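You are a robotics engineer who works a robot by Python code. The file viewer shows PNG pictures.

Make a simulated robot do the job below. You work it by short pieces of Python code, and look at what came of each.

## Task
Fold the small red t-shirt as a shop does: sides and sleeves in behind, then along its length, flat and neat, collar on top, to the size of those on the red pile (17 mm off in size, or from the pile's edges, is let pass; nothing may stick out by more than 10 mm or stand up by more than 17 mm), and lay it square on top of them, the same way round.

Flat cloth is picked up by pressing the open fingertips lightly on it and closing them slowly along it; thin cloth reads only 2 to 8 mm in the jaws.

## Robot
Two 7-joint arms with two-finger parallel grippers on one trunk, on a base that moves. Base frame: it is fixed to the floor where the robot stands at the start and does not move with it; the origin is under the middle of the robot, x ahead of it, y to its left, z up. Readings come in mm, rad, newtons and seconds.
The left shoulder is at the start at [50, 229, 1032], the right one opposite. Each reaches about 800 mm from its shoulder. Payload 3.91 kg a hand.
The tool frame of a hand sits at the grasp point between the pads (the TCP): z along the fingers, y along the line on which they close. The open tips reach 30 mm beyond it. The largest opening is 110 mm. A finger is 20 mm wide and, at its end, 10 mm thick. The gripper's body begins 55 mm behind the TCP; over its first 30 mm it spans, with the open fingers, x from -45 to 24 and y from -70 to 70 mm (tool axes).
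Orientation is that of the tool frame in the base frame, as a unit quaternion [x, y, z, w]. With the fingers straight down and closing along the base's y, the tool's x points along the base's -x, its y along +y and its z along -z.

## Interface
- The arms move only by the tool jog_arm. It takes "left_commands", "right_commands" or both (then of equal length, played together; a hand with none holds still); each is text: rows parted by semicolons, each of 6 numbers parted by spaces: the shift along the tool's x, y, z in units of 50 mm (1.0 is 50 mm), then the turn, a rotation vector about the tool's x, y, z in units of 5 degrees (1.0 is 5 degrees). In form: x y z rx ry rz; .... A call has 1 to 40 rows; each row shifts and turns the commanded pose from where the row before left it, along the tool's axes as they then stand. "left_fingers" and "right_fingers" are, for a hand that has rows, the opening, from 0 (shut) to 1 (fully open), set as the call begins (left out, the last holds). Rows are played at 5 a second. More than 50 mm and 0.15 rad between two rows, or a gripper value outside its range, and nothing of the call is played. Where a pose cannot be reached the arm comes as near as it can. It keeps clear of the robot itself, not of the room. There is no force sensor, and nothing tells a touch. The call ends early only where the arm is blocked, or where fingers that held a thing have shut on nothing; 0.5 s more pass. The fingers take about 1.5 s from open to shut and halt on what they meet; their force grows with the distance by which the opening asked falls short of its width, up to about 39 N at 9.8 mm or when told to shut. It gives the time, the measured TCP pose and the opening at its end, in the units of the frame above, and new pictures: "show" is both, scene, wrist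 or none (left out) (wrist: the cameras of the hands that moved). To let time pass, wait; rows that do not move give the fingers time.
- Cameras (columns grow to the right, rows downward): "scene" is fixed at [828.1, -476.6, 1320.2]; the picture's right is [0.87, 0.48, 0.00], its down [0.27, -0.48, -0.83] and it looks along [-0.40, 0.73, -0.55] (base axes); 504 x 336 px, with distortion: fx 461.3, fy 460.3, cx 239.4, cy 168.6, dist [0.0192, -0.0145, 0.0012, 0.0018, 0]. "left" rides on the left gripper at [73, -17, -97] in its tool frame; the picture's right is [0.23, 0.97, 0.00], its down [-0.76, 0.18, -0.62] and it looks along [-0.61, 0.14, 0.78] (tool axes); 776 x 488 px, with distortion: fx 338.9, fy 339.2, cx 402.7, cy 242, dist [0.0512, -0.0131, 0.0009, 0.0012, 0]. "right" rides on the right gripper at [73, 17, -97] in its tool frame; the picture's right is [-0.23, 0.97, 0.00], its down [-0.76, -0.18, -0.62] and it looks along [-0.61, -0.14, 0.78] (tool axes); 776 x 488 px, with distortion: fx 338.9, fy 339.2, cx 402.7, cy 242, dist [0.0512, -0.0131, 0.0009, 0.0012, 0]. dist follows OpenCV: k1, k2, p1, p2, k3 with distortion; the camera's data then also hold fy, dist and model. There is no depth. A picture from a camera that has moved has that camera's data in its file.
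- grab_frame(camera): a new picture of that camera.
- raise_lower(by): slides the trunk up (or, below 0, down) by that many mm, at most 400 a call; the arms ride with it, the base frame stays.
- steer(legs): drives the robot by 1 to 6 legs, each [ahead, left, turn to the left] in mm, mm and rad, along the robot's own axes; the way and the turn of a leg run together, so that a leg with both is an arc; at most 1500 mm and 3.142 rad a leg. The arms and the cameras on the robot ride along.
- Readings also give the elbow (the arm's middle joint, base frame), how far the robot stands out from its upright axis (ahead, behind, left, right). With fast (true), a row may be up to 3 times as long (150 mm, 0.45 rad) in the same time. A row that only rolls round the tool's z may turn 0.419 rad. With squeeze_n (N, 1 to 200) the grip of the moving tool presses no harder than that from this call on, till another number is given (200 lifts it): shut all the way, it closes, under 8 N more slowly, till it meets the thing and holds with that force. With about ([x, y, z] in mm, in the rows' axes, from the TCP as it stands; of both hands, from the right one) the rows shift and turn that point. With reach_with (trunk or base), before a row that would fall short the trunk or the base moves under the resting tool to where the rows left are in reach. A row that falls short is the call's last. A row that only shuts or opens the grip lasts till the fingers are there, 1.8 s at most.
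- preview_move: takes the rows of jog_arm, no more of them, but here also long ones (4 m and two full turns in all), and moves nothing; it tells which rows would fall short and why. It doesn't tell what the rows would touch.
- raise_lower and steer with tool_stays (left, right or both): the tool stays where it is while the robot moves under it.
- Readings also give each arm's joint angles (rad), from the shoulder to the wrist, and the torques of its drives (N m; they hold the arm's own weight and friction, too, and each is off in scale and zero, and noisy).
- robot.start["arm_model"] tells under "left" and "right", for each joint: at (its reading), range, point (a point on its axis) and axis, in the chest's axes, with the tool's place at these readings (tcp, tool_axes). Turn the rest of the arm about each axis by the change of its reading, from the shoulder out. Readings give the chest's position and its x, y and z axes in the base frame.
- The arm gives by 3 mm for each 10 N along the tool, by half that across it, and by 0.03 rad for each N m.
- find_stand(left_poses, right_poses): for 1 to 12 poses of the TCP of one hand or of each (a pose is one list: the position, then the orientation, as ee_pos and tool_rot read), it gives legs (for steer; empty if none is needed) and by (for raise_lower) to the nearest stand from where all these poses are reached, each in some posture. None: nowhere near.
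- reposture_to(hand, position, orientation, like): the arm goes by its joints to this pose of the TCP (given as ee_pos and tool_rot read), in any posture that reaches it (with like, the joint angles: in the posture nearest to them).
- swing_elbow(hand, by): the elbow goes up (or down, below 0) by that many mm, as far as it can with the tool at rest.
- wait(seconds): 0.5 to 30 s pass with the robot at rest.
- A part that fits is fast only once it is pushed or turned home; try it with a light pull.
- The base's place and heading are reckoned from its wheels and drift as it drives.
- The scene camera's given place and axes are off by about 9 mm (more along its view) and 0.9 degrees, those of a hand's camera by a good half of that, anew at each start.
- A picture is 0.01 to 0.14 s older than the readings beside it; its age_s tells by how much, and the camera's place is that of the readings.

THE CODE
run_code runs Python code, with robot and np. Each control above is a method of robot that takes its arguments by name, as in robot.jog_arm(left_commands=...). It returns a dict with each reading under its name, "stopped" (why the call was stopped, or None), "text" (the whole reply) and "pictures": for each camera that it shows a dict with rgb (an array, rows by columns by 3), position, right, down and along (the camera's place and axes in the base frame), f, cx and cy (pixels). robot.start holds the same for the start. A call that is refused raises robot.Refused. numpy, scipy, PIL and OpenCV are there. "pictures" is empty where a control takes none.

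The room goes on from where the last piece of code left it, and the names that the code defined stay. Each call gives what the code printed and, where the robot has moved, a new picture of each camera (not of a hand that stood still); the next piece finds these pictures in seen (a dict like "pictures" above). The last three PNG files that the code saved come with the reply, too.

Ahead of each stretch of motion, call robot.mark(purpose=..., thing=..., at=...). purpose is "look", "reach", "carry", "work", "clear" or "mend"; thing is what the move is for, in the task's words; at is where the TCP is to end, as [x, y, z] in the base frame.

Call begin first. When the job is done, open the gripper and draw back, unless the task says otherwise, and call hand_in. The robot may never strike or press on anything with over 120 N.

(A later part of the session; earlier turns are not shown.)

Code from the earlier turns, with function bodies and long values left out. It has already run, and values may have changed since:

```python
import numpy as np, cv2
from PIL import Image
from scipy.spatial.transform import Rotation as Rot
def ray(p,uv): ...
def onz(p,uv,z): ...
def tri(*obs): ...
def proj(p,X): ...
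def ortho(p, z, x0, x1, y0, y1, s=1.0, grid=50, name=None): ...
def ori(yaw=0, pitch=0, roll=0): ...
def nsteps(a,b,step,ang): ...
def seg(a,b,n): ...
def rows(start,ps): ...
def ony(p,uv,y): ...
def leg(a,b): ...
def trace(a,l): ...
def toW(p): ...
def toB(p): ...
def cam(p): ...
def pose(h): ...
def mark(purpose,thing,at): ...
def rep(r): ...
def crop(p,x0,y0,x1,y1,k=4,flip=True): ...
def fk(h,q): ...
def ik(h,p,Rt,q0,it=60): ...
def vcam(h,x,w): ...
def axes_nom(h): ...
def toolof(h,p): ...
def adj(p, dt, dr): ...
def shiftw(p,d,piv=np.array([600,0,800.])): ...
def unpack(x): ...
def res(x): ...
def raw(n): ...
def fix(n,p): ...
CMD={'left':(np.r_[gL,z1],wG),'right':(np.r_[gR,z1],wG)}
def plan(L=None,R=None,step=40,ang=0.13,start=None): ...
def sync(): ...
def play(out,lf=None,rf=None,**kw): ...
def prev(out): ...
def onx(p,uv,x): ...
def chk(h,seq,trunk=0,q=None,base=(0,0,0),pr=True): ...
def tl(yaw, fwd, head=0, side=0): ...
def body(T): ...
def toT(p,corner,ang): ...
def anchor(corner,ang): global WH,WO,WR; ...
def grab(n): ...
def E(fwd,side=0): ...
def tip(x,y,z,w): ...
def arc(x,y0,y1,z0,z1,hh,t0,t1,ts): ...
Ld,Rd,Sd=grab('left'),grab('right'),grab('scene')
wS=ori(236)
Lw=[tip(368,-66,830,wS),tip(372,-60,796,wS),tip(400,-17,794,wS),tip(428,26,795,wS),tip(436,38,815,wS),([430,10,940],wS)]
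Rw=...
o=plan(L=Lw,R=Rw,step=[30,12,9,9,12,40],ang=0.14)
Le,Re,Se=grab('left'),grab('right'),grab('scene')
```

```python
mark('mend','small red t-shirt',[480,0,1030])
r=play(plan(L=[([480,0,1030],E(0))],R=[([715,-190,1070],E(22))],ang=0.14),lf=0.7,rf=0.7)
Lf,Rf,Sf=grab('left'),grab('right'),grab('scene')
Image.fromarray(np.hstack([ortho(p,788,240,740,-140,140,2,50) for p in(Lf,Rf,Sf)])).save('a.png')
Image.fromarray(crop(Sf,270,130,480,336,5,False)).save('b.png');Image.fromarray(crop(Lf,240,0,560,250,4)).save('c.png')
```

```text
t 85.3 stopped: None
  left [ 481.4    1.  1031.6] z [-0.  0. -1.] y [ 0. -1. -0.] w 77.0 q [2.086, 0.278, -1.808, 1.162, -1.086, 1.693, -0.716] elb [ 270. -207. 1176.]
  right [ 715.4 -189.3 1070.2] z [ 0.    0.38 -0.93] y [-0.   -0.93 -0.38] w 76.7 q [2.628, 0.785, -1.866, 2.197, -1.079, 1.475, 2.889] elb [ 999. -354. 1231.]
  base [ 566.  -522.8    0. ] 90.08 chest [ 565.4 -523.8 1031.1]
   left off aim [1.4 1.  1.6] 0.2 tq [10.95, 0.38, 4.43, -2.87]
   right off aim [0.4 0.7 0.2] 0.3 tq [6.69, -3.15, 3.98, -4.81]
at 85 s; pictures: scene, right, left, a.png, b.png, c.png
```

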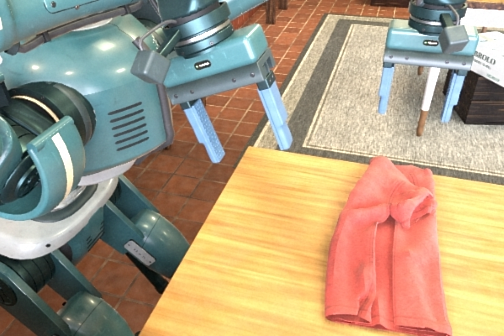

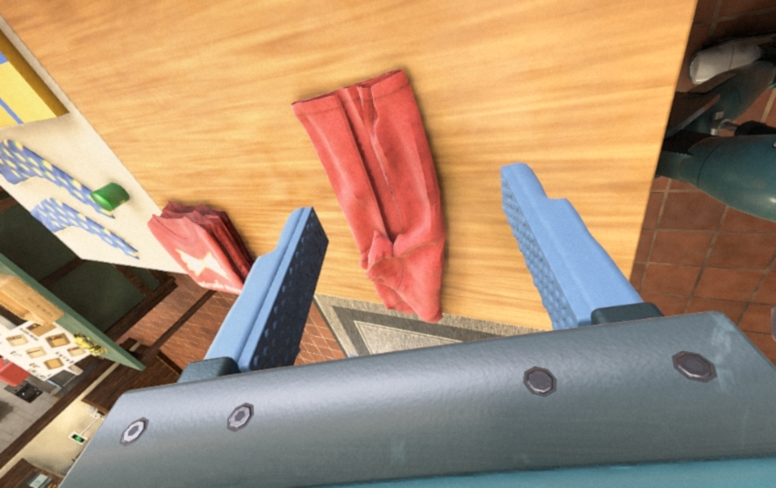

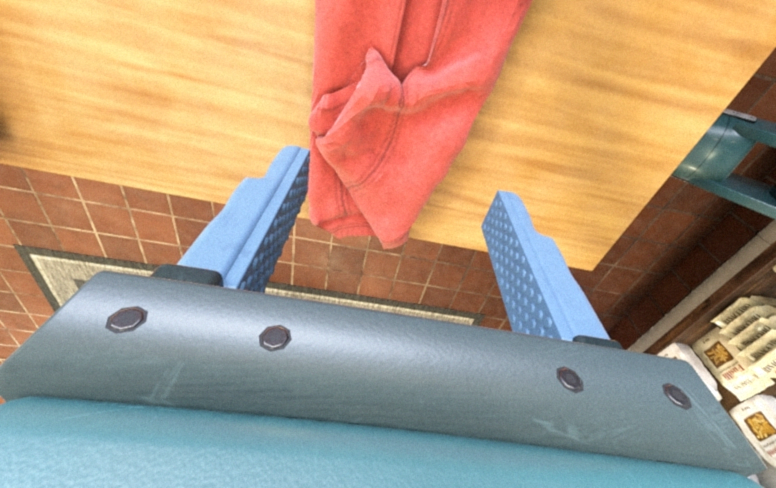

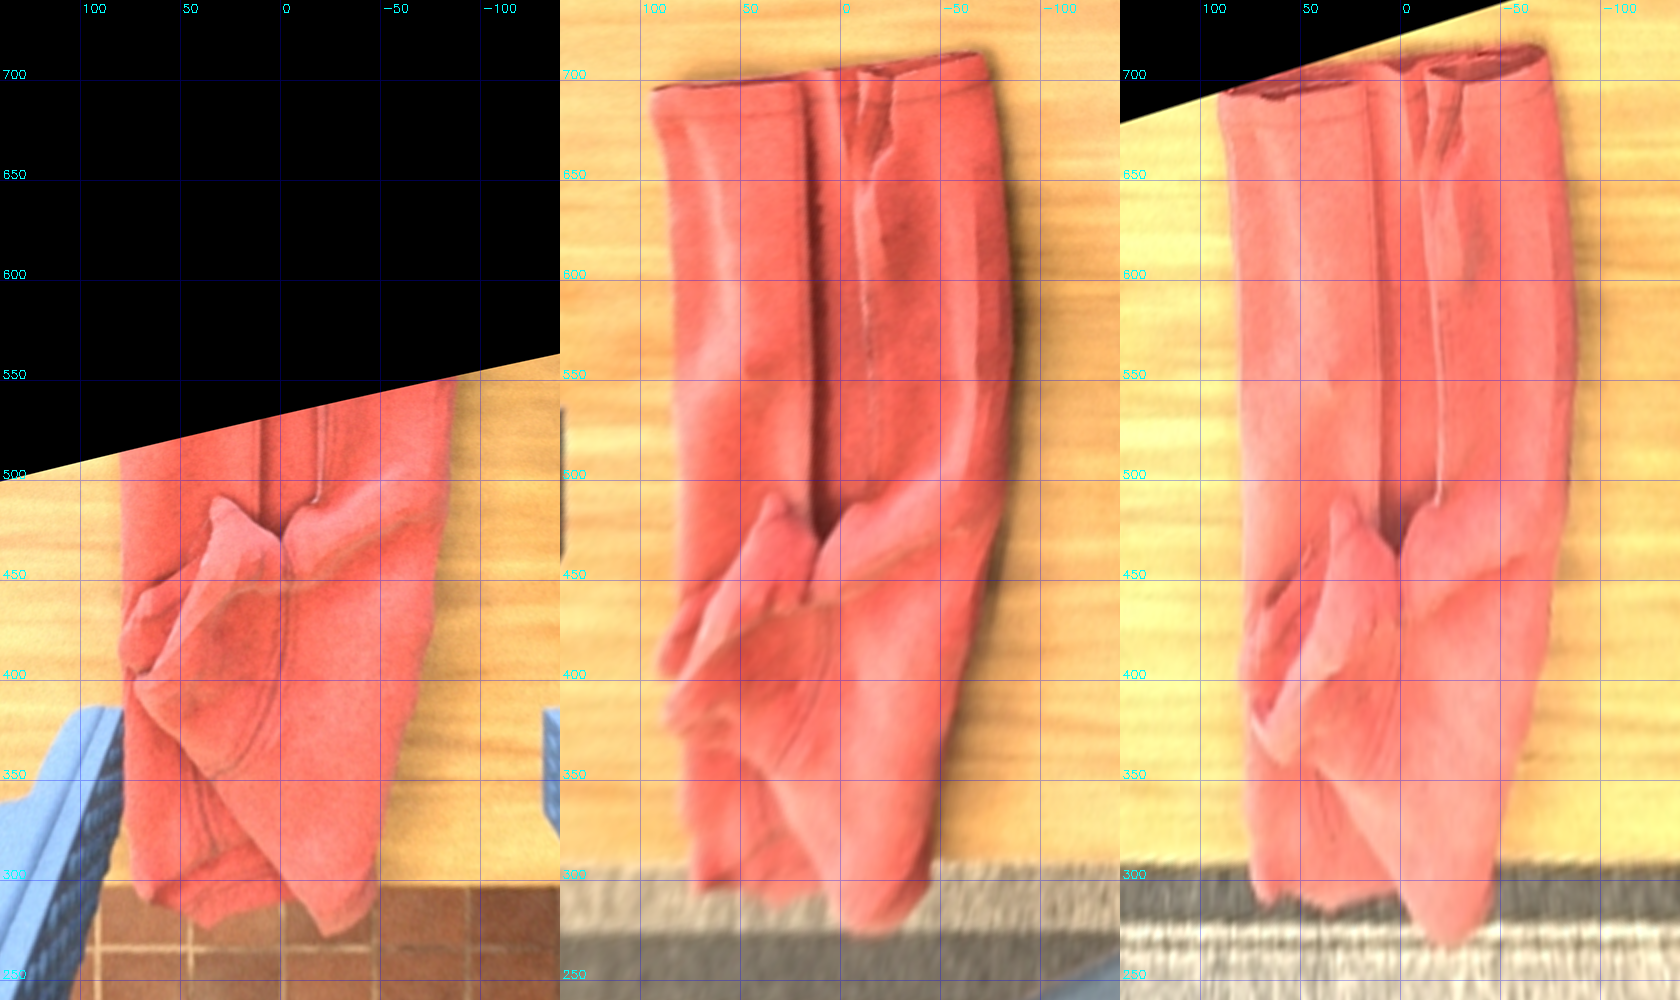

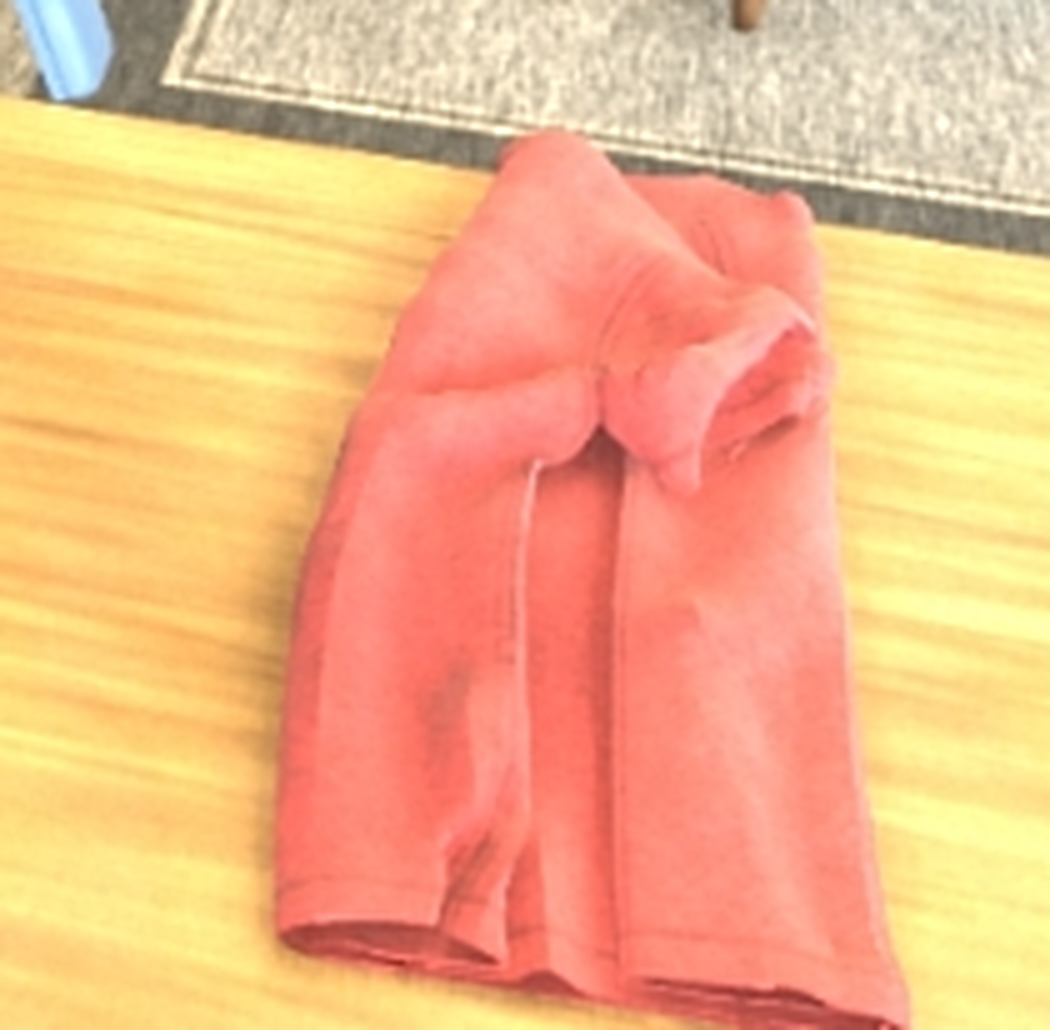

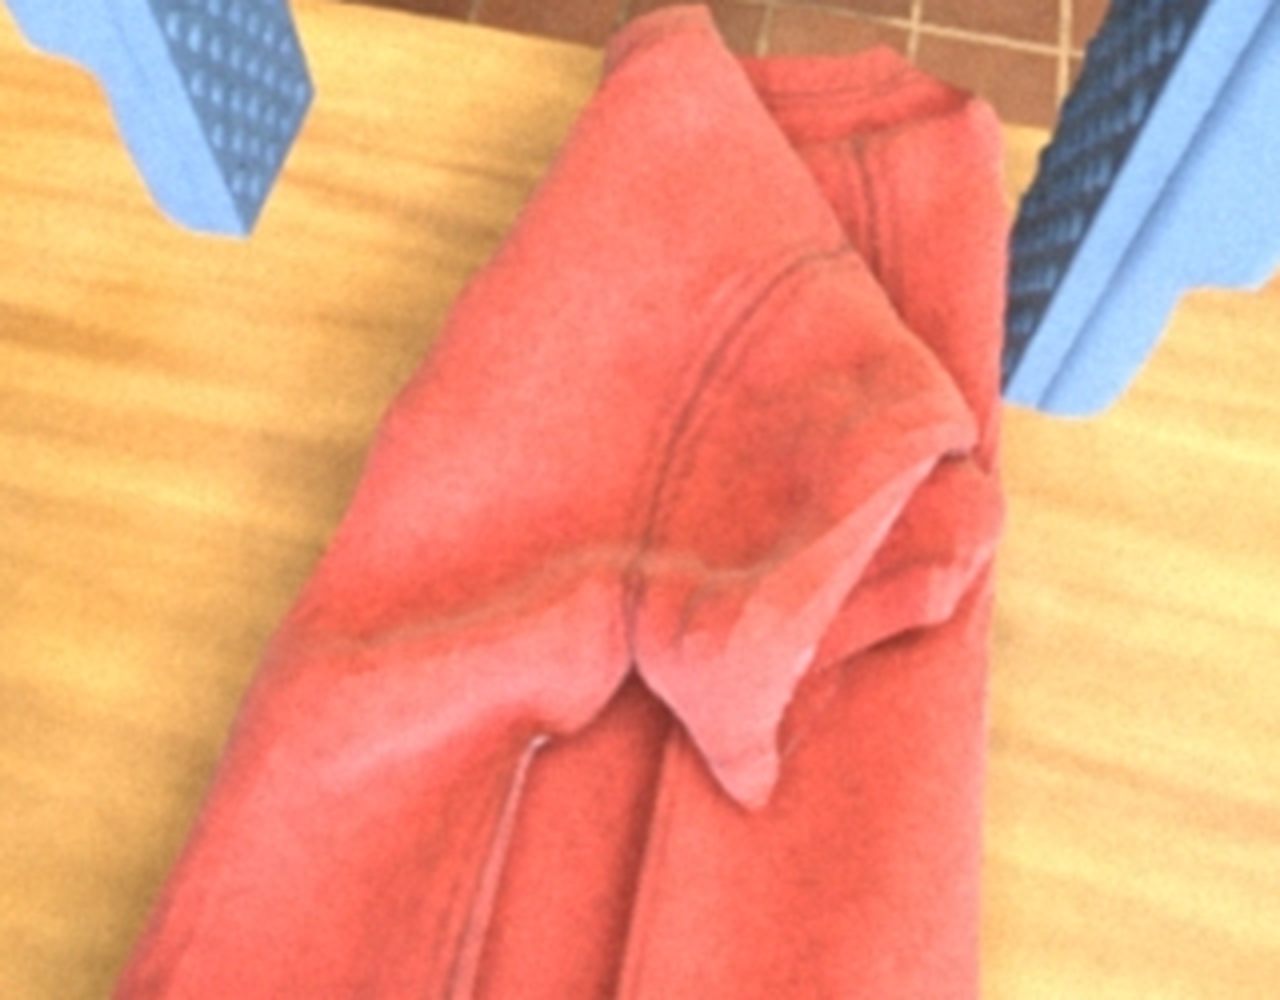

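```python
def zl(x,y): return (560-x/4-.5,250-y/4-.5)
def zs(x,y): return (270+x/5-.5,130+y/5-.5)
print('cuff tip',tri((Lf,zl(975,450)),(Sf,zs(815,328))))
print('low corner',tri((Lf,zl(760,805)),(Sf,zs(690,492))))
print('armpit',tri((Lf,zl(634,665)),(Sf,zs(603,425))))
print('seam kink',tri((Lf,zl(538,738)),(Sf,zs(535,463))))
print('low layer corner',tri((Lf,zl(950,620)),(Sf,zs(805,412))))
Image.fromarray(np.hstack([crop(Rf,280,55,430,175,6),crop(Rf,330,210,450,330,6)])).save('a.png')
Image.fromarray(np.hstack([crop(Le,260,0,540,200,4),])).save('b.png')
Image.fromarray(np.hstack([crop(Sf,315,276,415,336,10,False),crop(Re,330,115,450,190,8)[:600]])).save('c.png')
```

```text
cuff tip (array([410.8,  69.4, 809.3]), [0.0, 0.0])
low corner (array([491.2,  32.1, 789.6]), [0.4, 0.4])
armpit (array([472.3,   0.8, 796.7]), [0.5, 0.5])
seam kink (array([489.2, -18.5, 787.7]), [0.8, 0.8])
low layer corner (array([447.1,  67.8, 798.7]), [0.3, 0.3])
at 85 s; pictures: a.png, b.png, c.png
```

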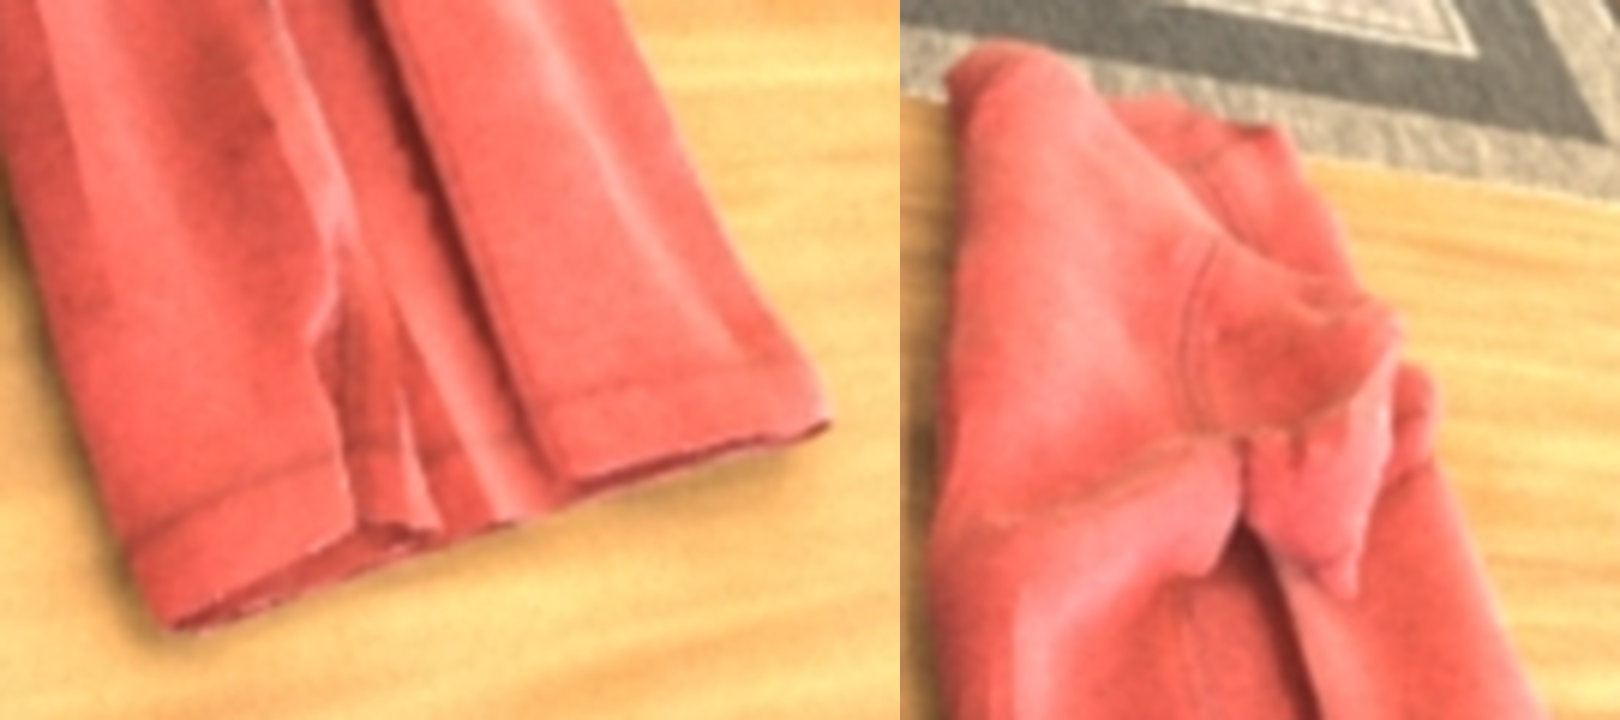

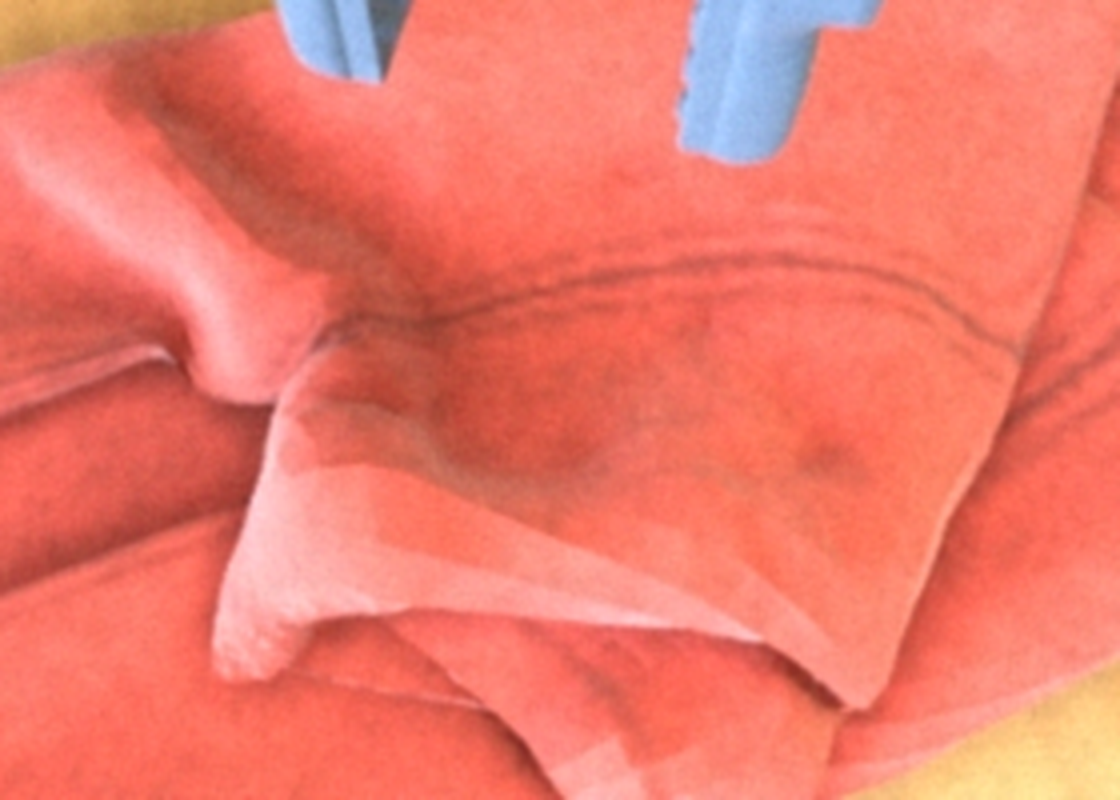

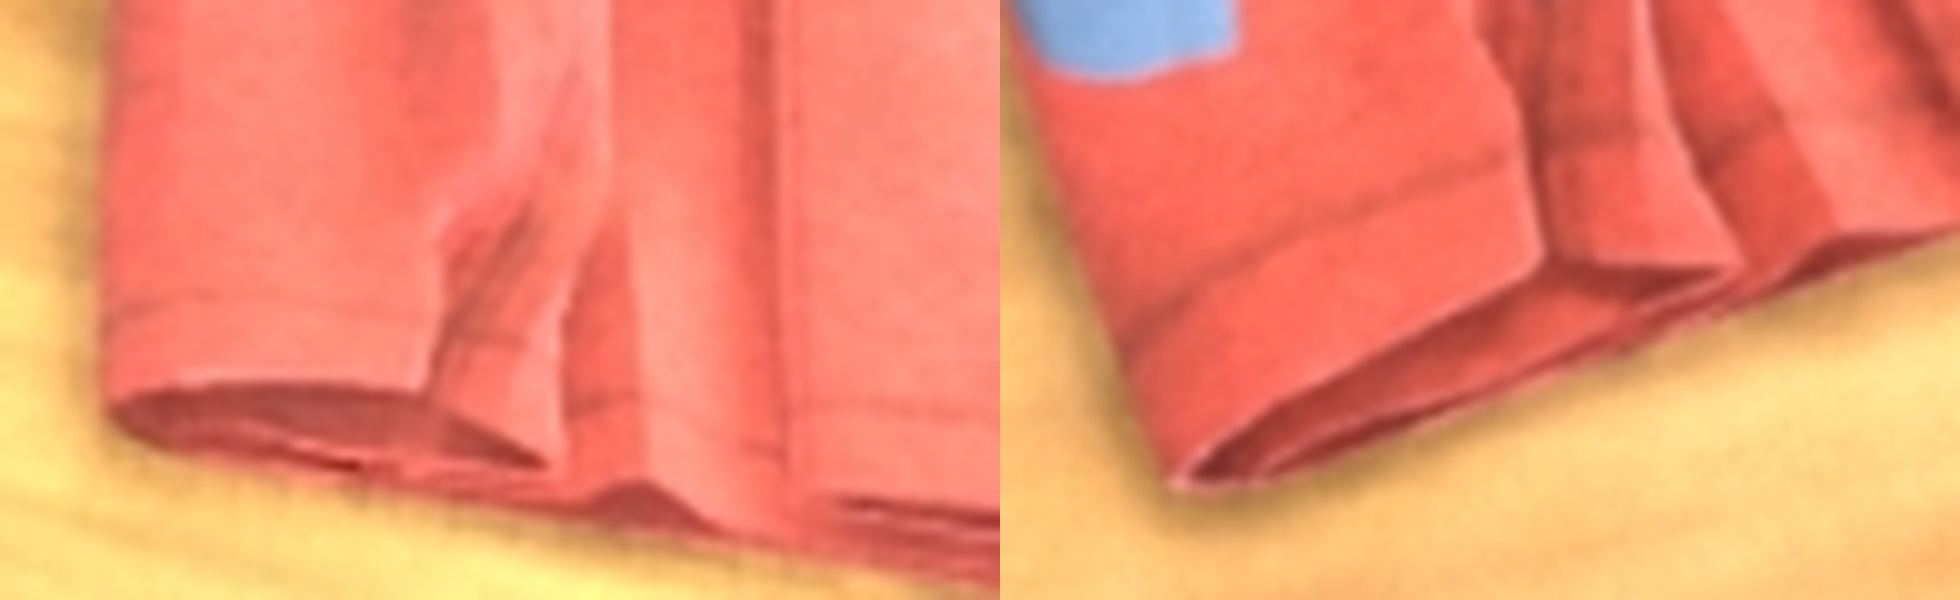

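```python
wS=ori(238);cL=np.array([402,56.]);cR=np.array([693,-29.])
o=plan(L=[tip(*cL,880,wS),tip(*cL,822,wS)],R=[tip(*cR,870,E(0)),tip(*cR,812,E(0))],step=[38,25],ang=0.14);prev(o)
mark('mend','small red t-shirt',[*cL,825])
r=play(o,lf=34/110,rf=30/110)
Lg,Rg,Sg=grab('left'),grab('right'),grab('scene')
Image.fromarray(np.hstack([ortho(Lg,803,330,510,-30,150,4,20),ortho(Rg,793,580,760,-120,60,4,20)])).save('a.png')
```

```text
every row is in reach
t 88.0 stopped: None
  left [402.8  56.6 853.2] z [ 0. -0. -1.] y [ 0.85 -0.53  0.  ] w 38.2 q [1.841, 0.38, -2.051, 1.141, -1.173, 1.346, 0.099] elb [ 238. -188. 1102.]
  right [692.9 -28.7 842. ] z [ 0.   -0.01 -1.  ] y [-0.   -1.    0.01] w 37.3 q [1.958, 0.454, -2.126, 1.581, -1.201, 1.216, 2.536] elb [ 915. -204. 1131.]
  base [ 565.9 -522.8    0. ] 90.08 chest [ 565.2 -523.9 1032.3]
   left off aim [0.8 0.6 1.2] 0.4 tq [12.48, -1.17, 4.77, -3.02]
   right off aim [-0.1  0.3  0. ] 0.4 tq [14.08, -0.71, 6.04, -2.32]
at 89 s; pictures: scene, right, left, a.png
```

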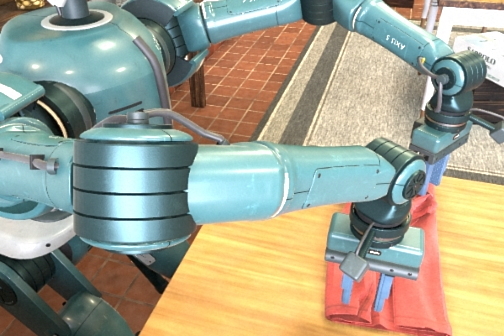

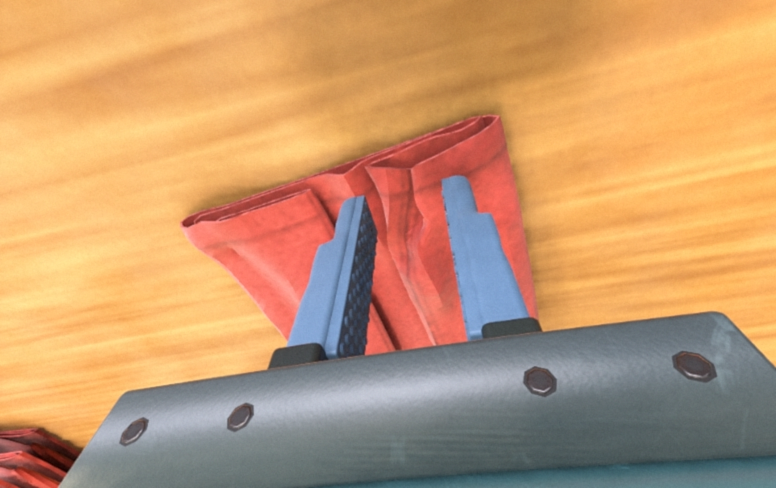

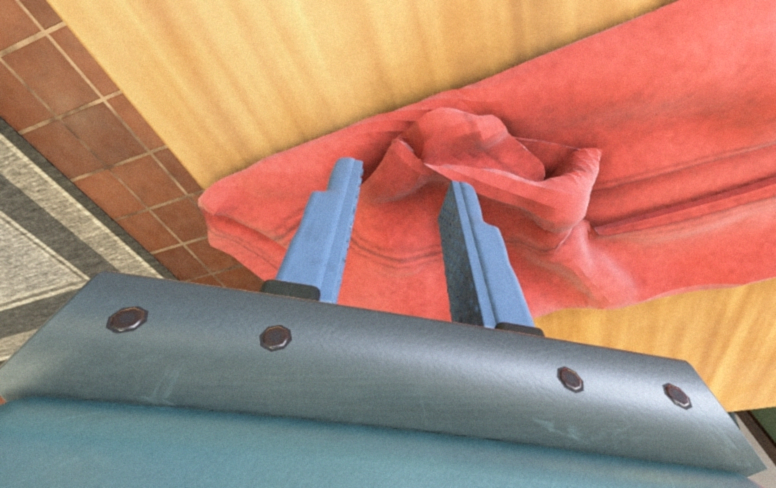

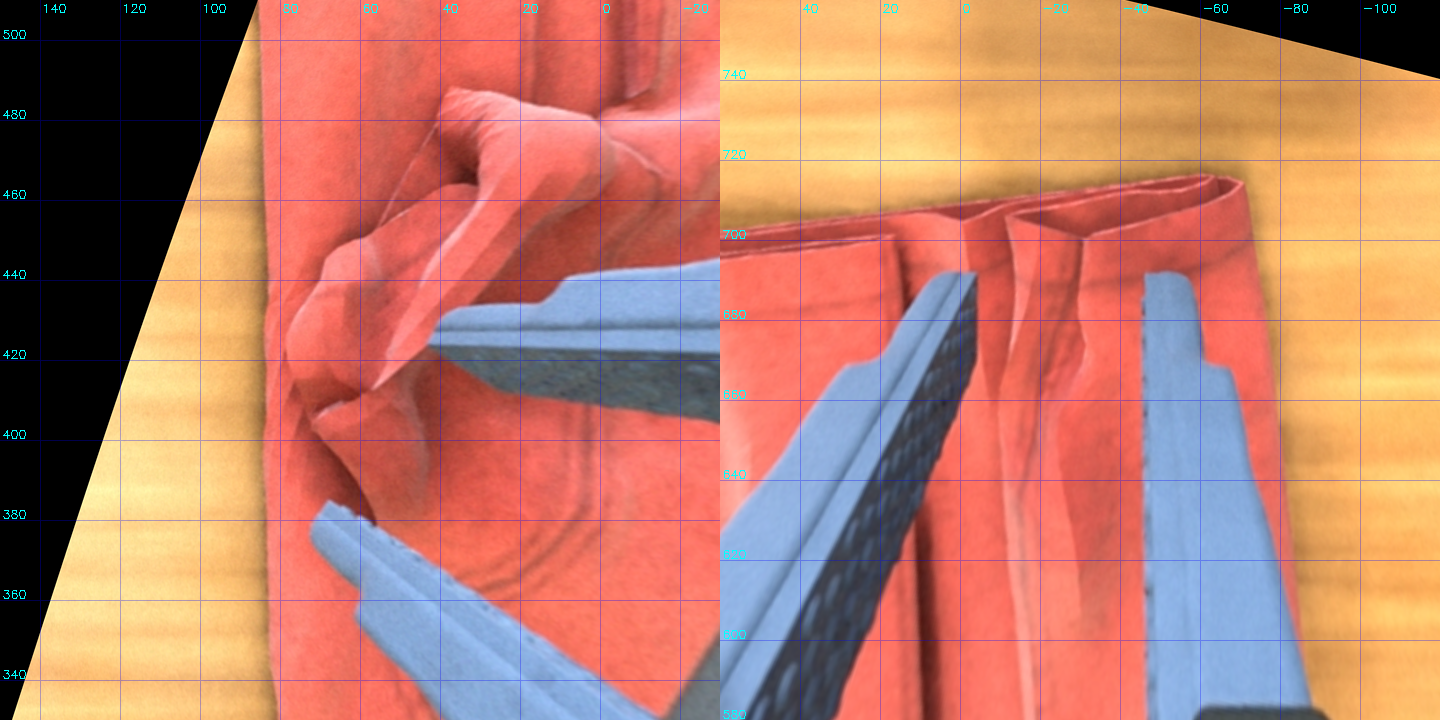

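```python
cL=np.array([403.5,59.]);cR=np.array([693,-28.])
r=play(plan(L=[tip(*cL,797.5,wS)],R=[tip(*cR,789,E(0))],step=9))
r=play({'left':[CMD['left']],'right':[CMD['right']]},lf=0,rf=0,squeeze_n=7)
Lg,Rg,Sg=grab('left'),grab('right'),grab('scene')
Image.fromarray(np.hstack([crop(Rg,320,120,480,260,5),crop(Lg,320,100,480,240,5)])).save('a.png')
```

```text
t 93.0 stopped: None
  left [404.2  59.4 829.6] z [ 0. -0. -1.] y [ 0.85 -0.53  0.  ] w 35.5 q [1.796, 0.367, -2.058, 1.121, -1.192, 1.311, 0.096] elb [ 242. -184. 1089.]
  right [692.7 -27.5 819.3] z [ 0.   -0.01 -1.  ] y [-0.   -1.    0.01] w 30.3 q [1.916, 0.445, -2.143, 1.574, -1.23, 1.176, 2.543] elb [ 913. -200. 1119.]
  base [ 565.9 -522.8    0. ] 90.08 chest [ 565.1 -524.1 1032.3]
   left off aim [0.7 0.4 2.1] 0.3 tq [12.35, -0.36, 4.48, -2.92]
   right off aim [-0.3  0.5  0.3] 0.4 tq [13.02, -0.23, 5.37, -2.49]
t 95.8 stopped: None
  left [404.1  59.7 829.5] z [ 0.01 -0.   -1.  ] y [ 0.85 -0.53  0.01] w 3.1 q [1.794, 0.367, -2.056, 1.117, -1.19, 1.311, 0.093] elb [ 242. -184. 1089.]
  right [692.8 -27.7 819.6] z [ 0. -0. -1.] y [-0. -1.  0.] w 4.3 q [1.918, 0.447, -2.142, 1.576, -1.23, 1.176, 2.543] elb [ 912. -200. 1120.]
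  base [ 565.9 -522.8    0. ] 90.08 chest [ 565.1 -524.  1032.2]
   left off aim [0.6 0.7 2. ] 0.4 tq [12.8, -0.87, 4.4, -3.19]
   right off aim [-0.2  0.3  0.6] 0.3 tq [13.57, -0.03, 5.29, -2.3]
at 96 s; pictures: scene, right, left, a.png
```

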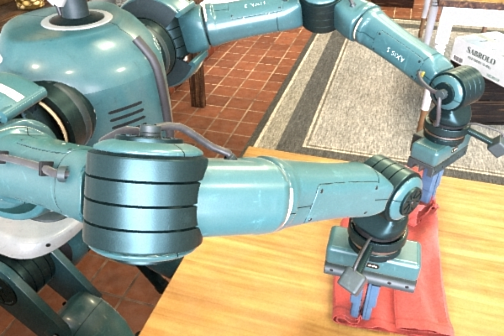

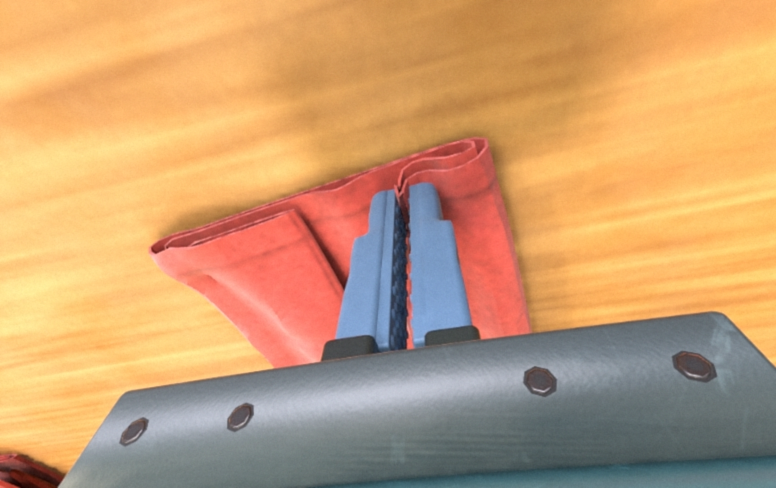

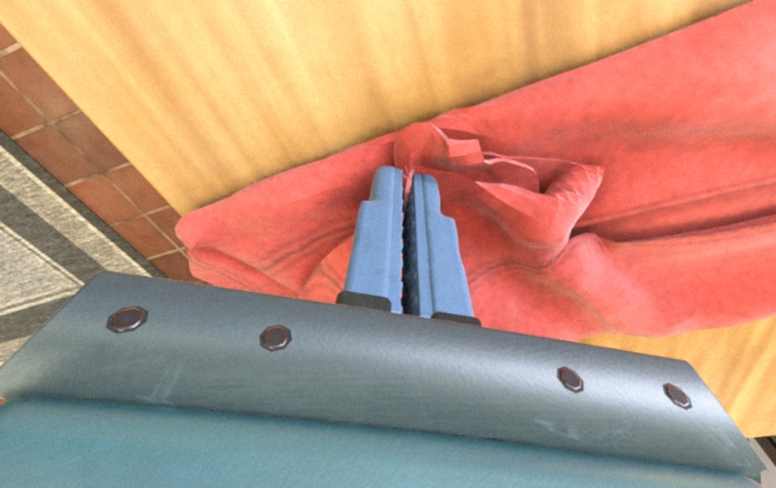

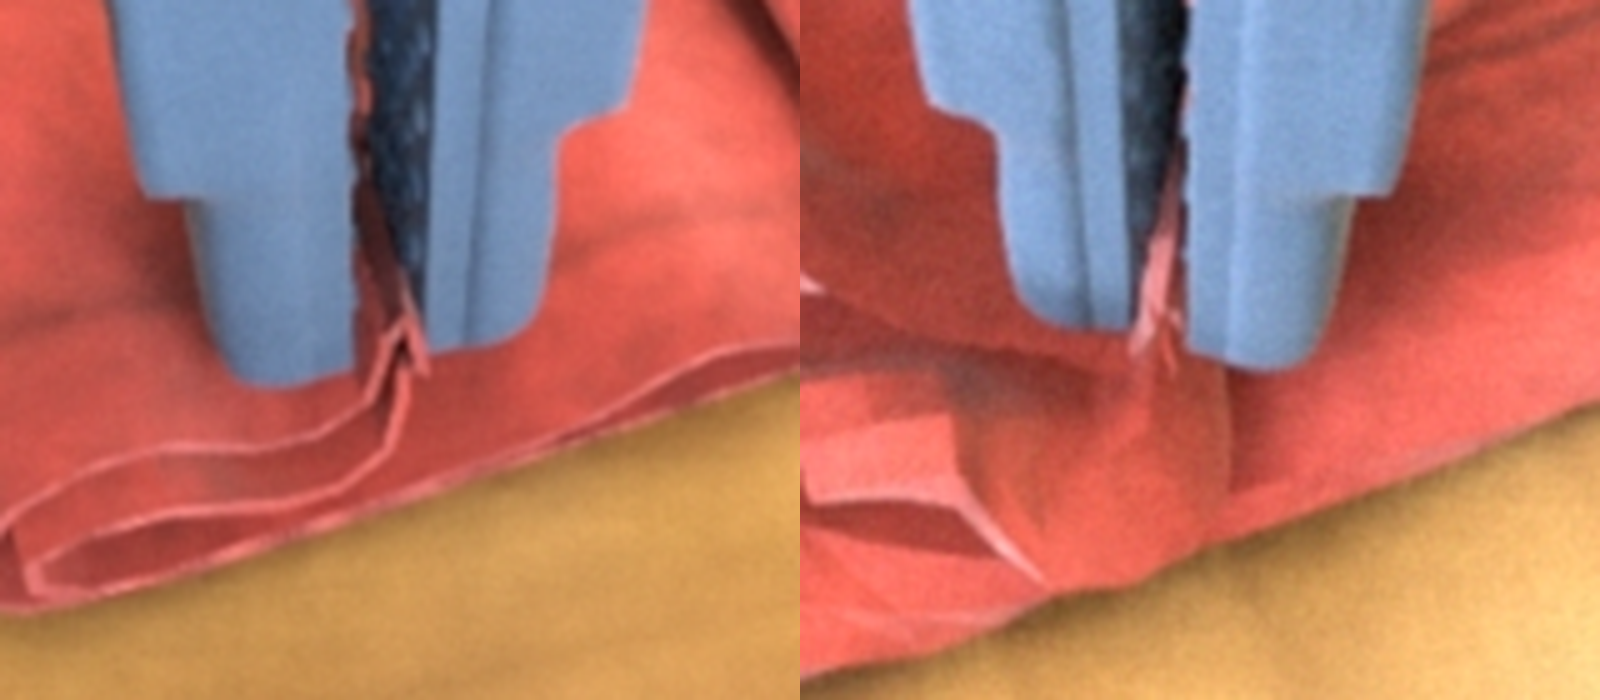

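```python
def RX(a): return Rot.from_euler('x',a,degrees=True)
Lw=[tip(402,52,825,wS),tip(392,10,890,RX(10)*ori(228)),tip(380,-60,930,RX(20)*ori(215))]
Rw=[tip(693,-30,800,E(0)),tip(693,-50,825,E(8)),tip(692,-85,838,E(15))]
mark('mend','small red t-shirt',Lw[-1][0])
r=play(plan(L=Lw,R=Rw,step=[10,18,18]),squeeze_n=12)
Lh,Rh,Sh=grab('left'),grab('right'),grab('scene')
Image.fromarray(crop(Sh,220,60,480,336,4,False)).save('b.png')
```

```text
t 99.0 stopped: None
  left [381.1 -69.1 959.8] z [-0.    0.34 -0.94] y [ 0.58 -0.77 -0.28] w 3.1 q [2.258, 0.794, -2.033, 2.014, -1.44, 1.281, 0.187] elb [ 128. -291. 1171.]
  right [692.1 -92.5 867.2] z [ 0.    0.26 -0.97] y [-0.   -0.97 -0.26] w 4.3 q [2.159, 0.572, -2.18, 2.061, -1.513, 1.072, 2.962] elb [ 948. -243. 1172.]
  base [ 565.9 -522.8    0. ] 90.08 chest [ 565.1 -524.  1031.6]
   left off aim [1.1 1.2 1.6] 0.4 tq [8.35, -2.11, 4.87, -3.62]
   right off aim [0.1 0.3 0.2] 0.1 tq [11.36, -1.7, 5.3, -2.61]
at 99 s; pictures: scene, right, left, b.png
```

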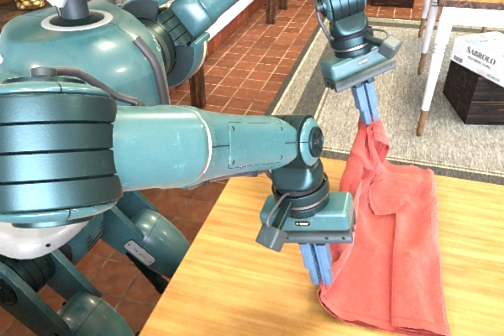

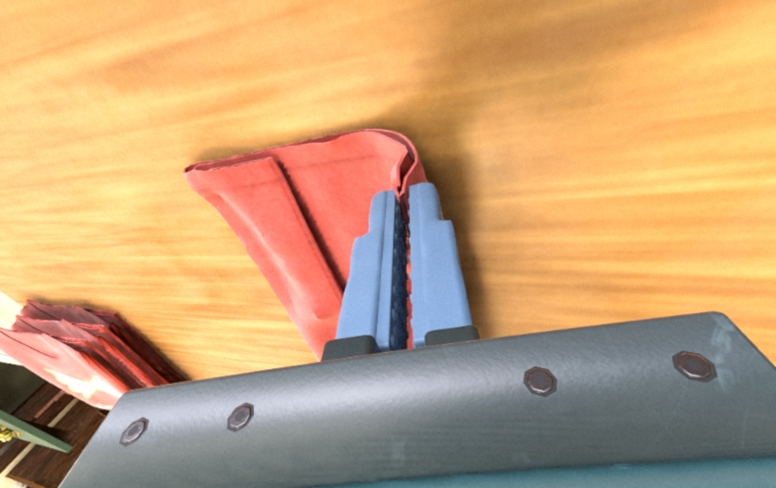

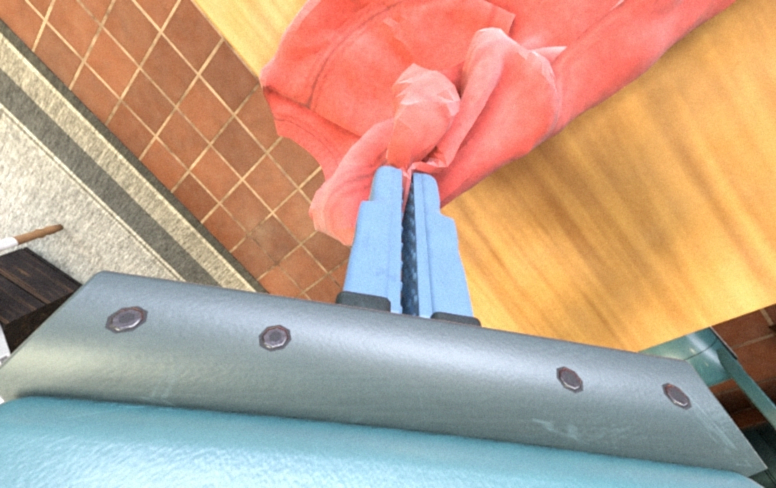

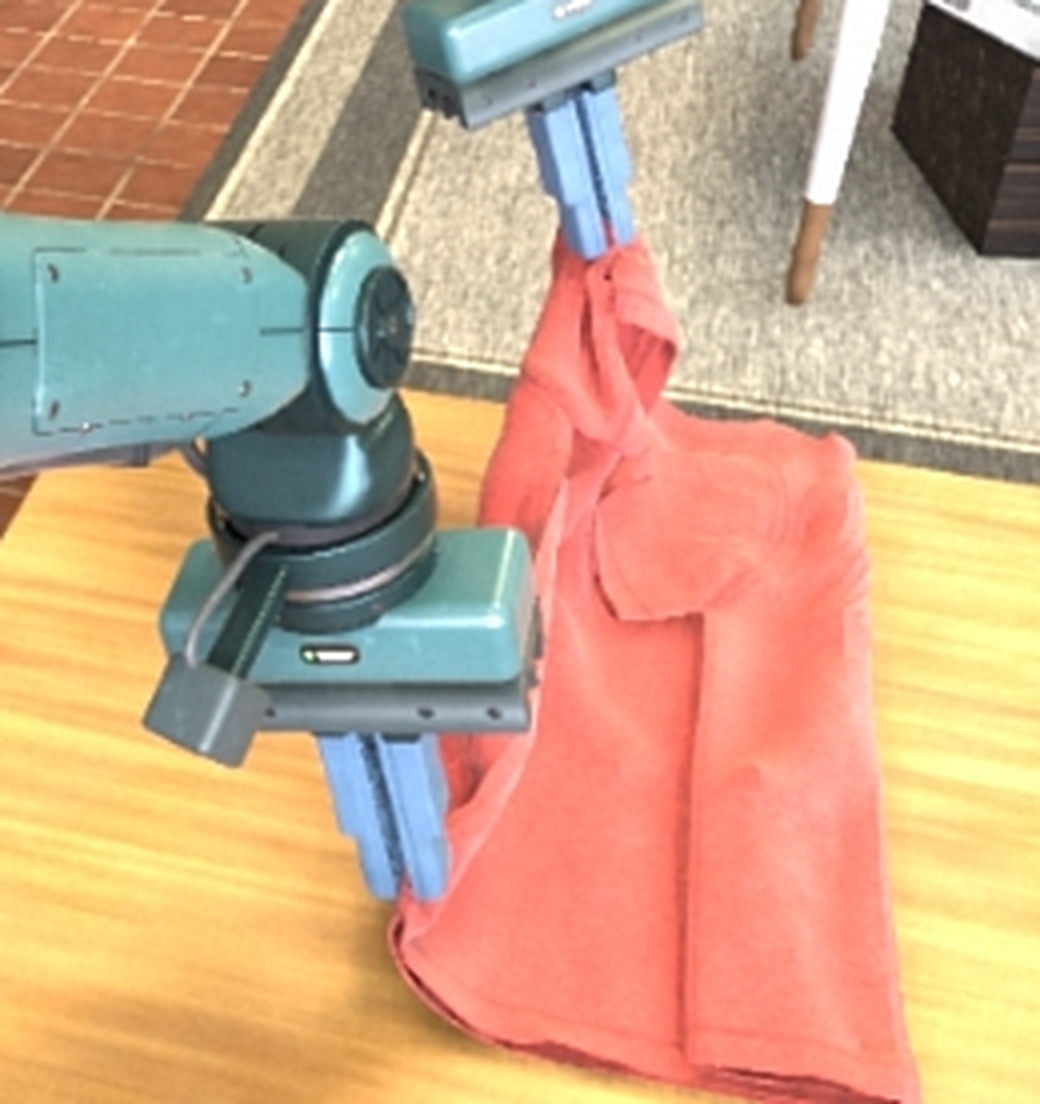

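```python
Lw=[tip(374,-150,915,RX(12)*ori(220)),tip(368,-225,865,RX(0)*ori(230)),tip(366,-268,805,RX(-10)*ori(240))]
Rw=[tip(691,-125,830,E(5)),tip(688,-158,815,E(0)),tip(685,-173,797,E(0))]
o=plan(L=Lw,R=Rw,step=[18,14,12]);prev(o)
mark('mend','small red t-shirt',Lw[-1][0])
r=play(o)
Lh,Rh,Sh=grab('left'),grab('right'),grab('scene')
Image.fromarray(crop(Sh,200,100,480,336,4,False)).save('b.png')
Image.fromarray(np.hstack([ortho(p,784,230,740,-330,110,1.4,50) for p in(Lh,Rh,Sh)])).save('a.png')
```

```text
every row is in reach
t 103.3 stopped: None
  left [ 367.2 -261.6  836.1] z [ 0.   -0.17 -0.98] y [ 0.87 -0.49  0.09] w 3.1 q [2.091, 0.963, -2.171, 2.443, -1.328, 1.285, 0.805] elb [  91. -303. 1117.]
  right [ 684.6 -172.7  827.1] z [ 0. -0. -1.] y [ 0. -1.  0.] w 4.3 q [2.087, 0.559, -2.189, 2.168, -1.36, 1.077, 2.988] elb [ 944. -232. 1156.]
  base [ 565.9 -522.8    0. ] 90.08 chest [ 565.3 -523.9 1032.2]
   left off aim [1.2 1.1 1.6] 0.2 tq [6.73, -1.66, 3.97, -1.7]
   right off aim [-0.4  0.3  0.1] 0.2 tq [10.24, -0.69, 5.04, -1.72]
at 103 s; pictures: scene, right, left, b.png, a.png
```

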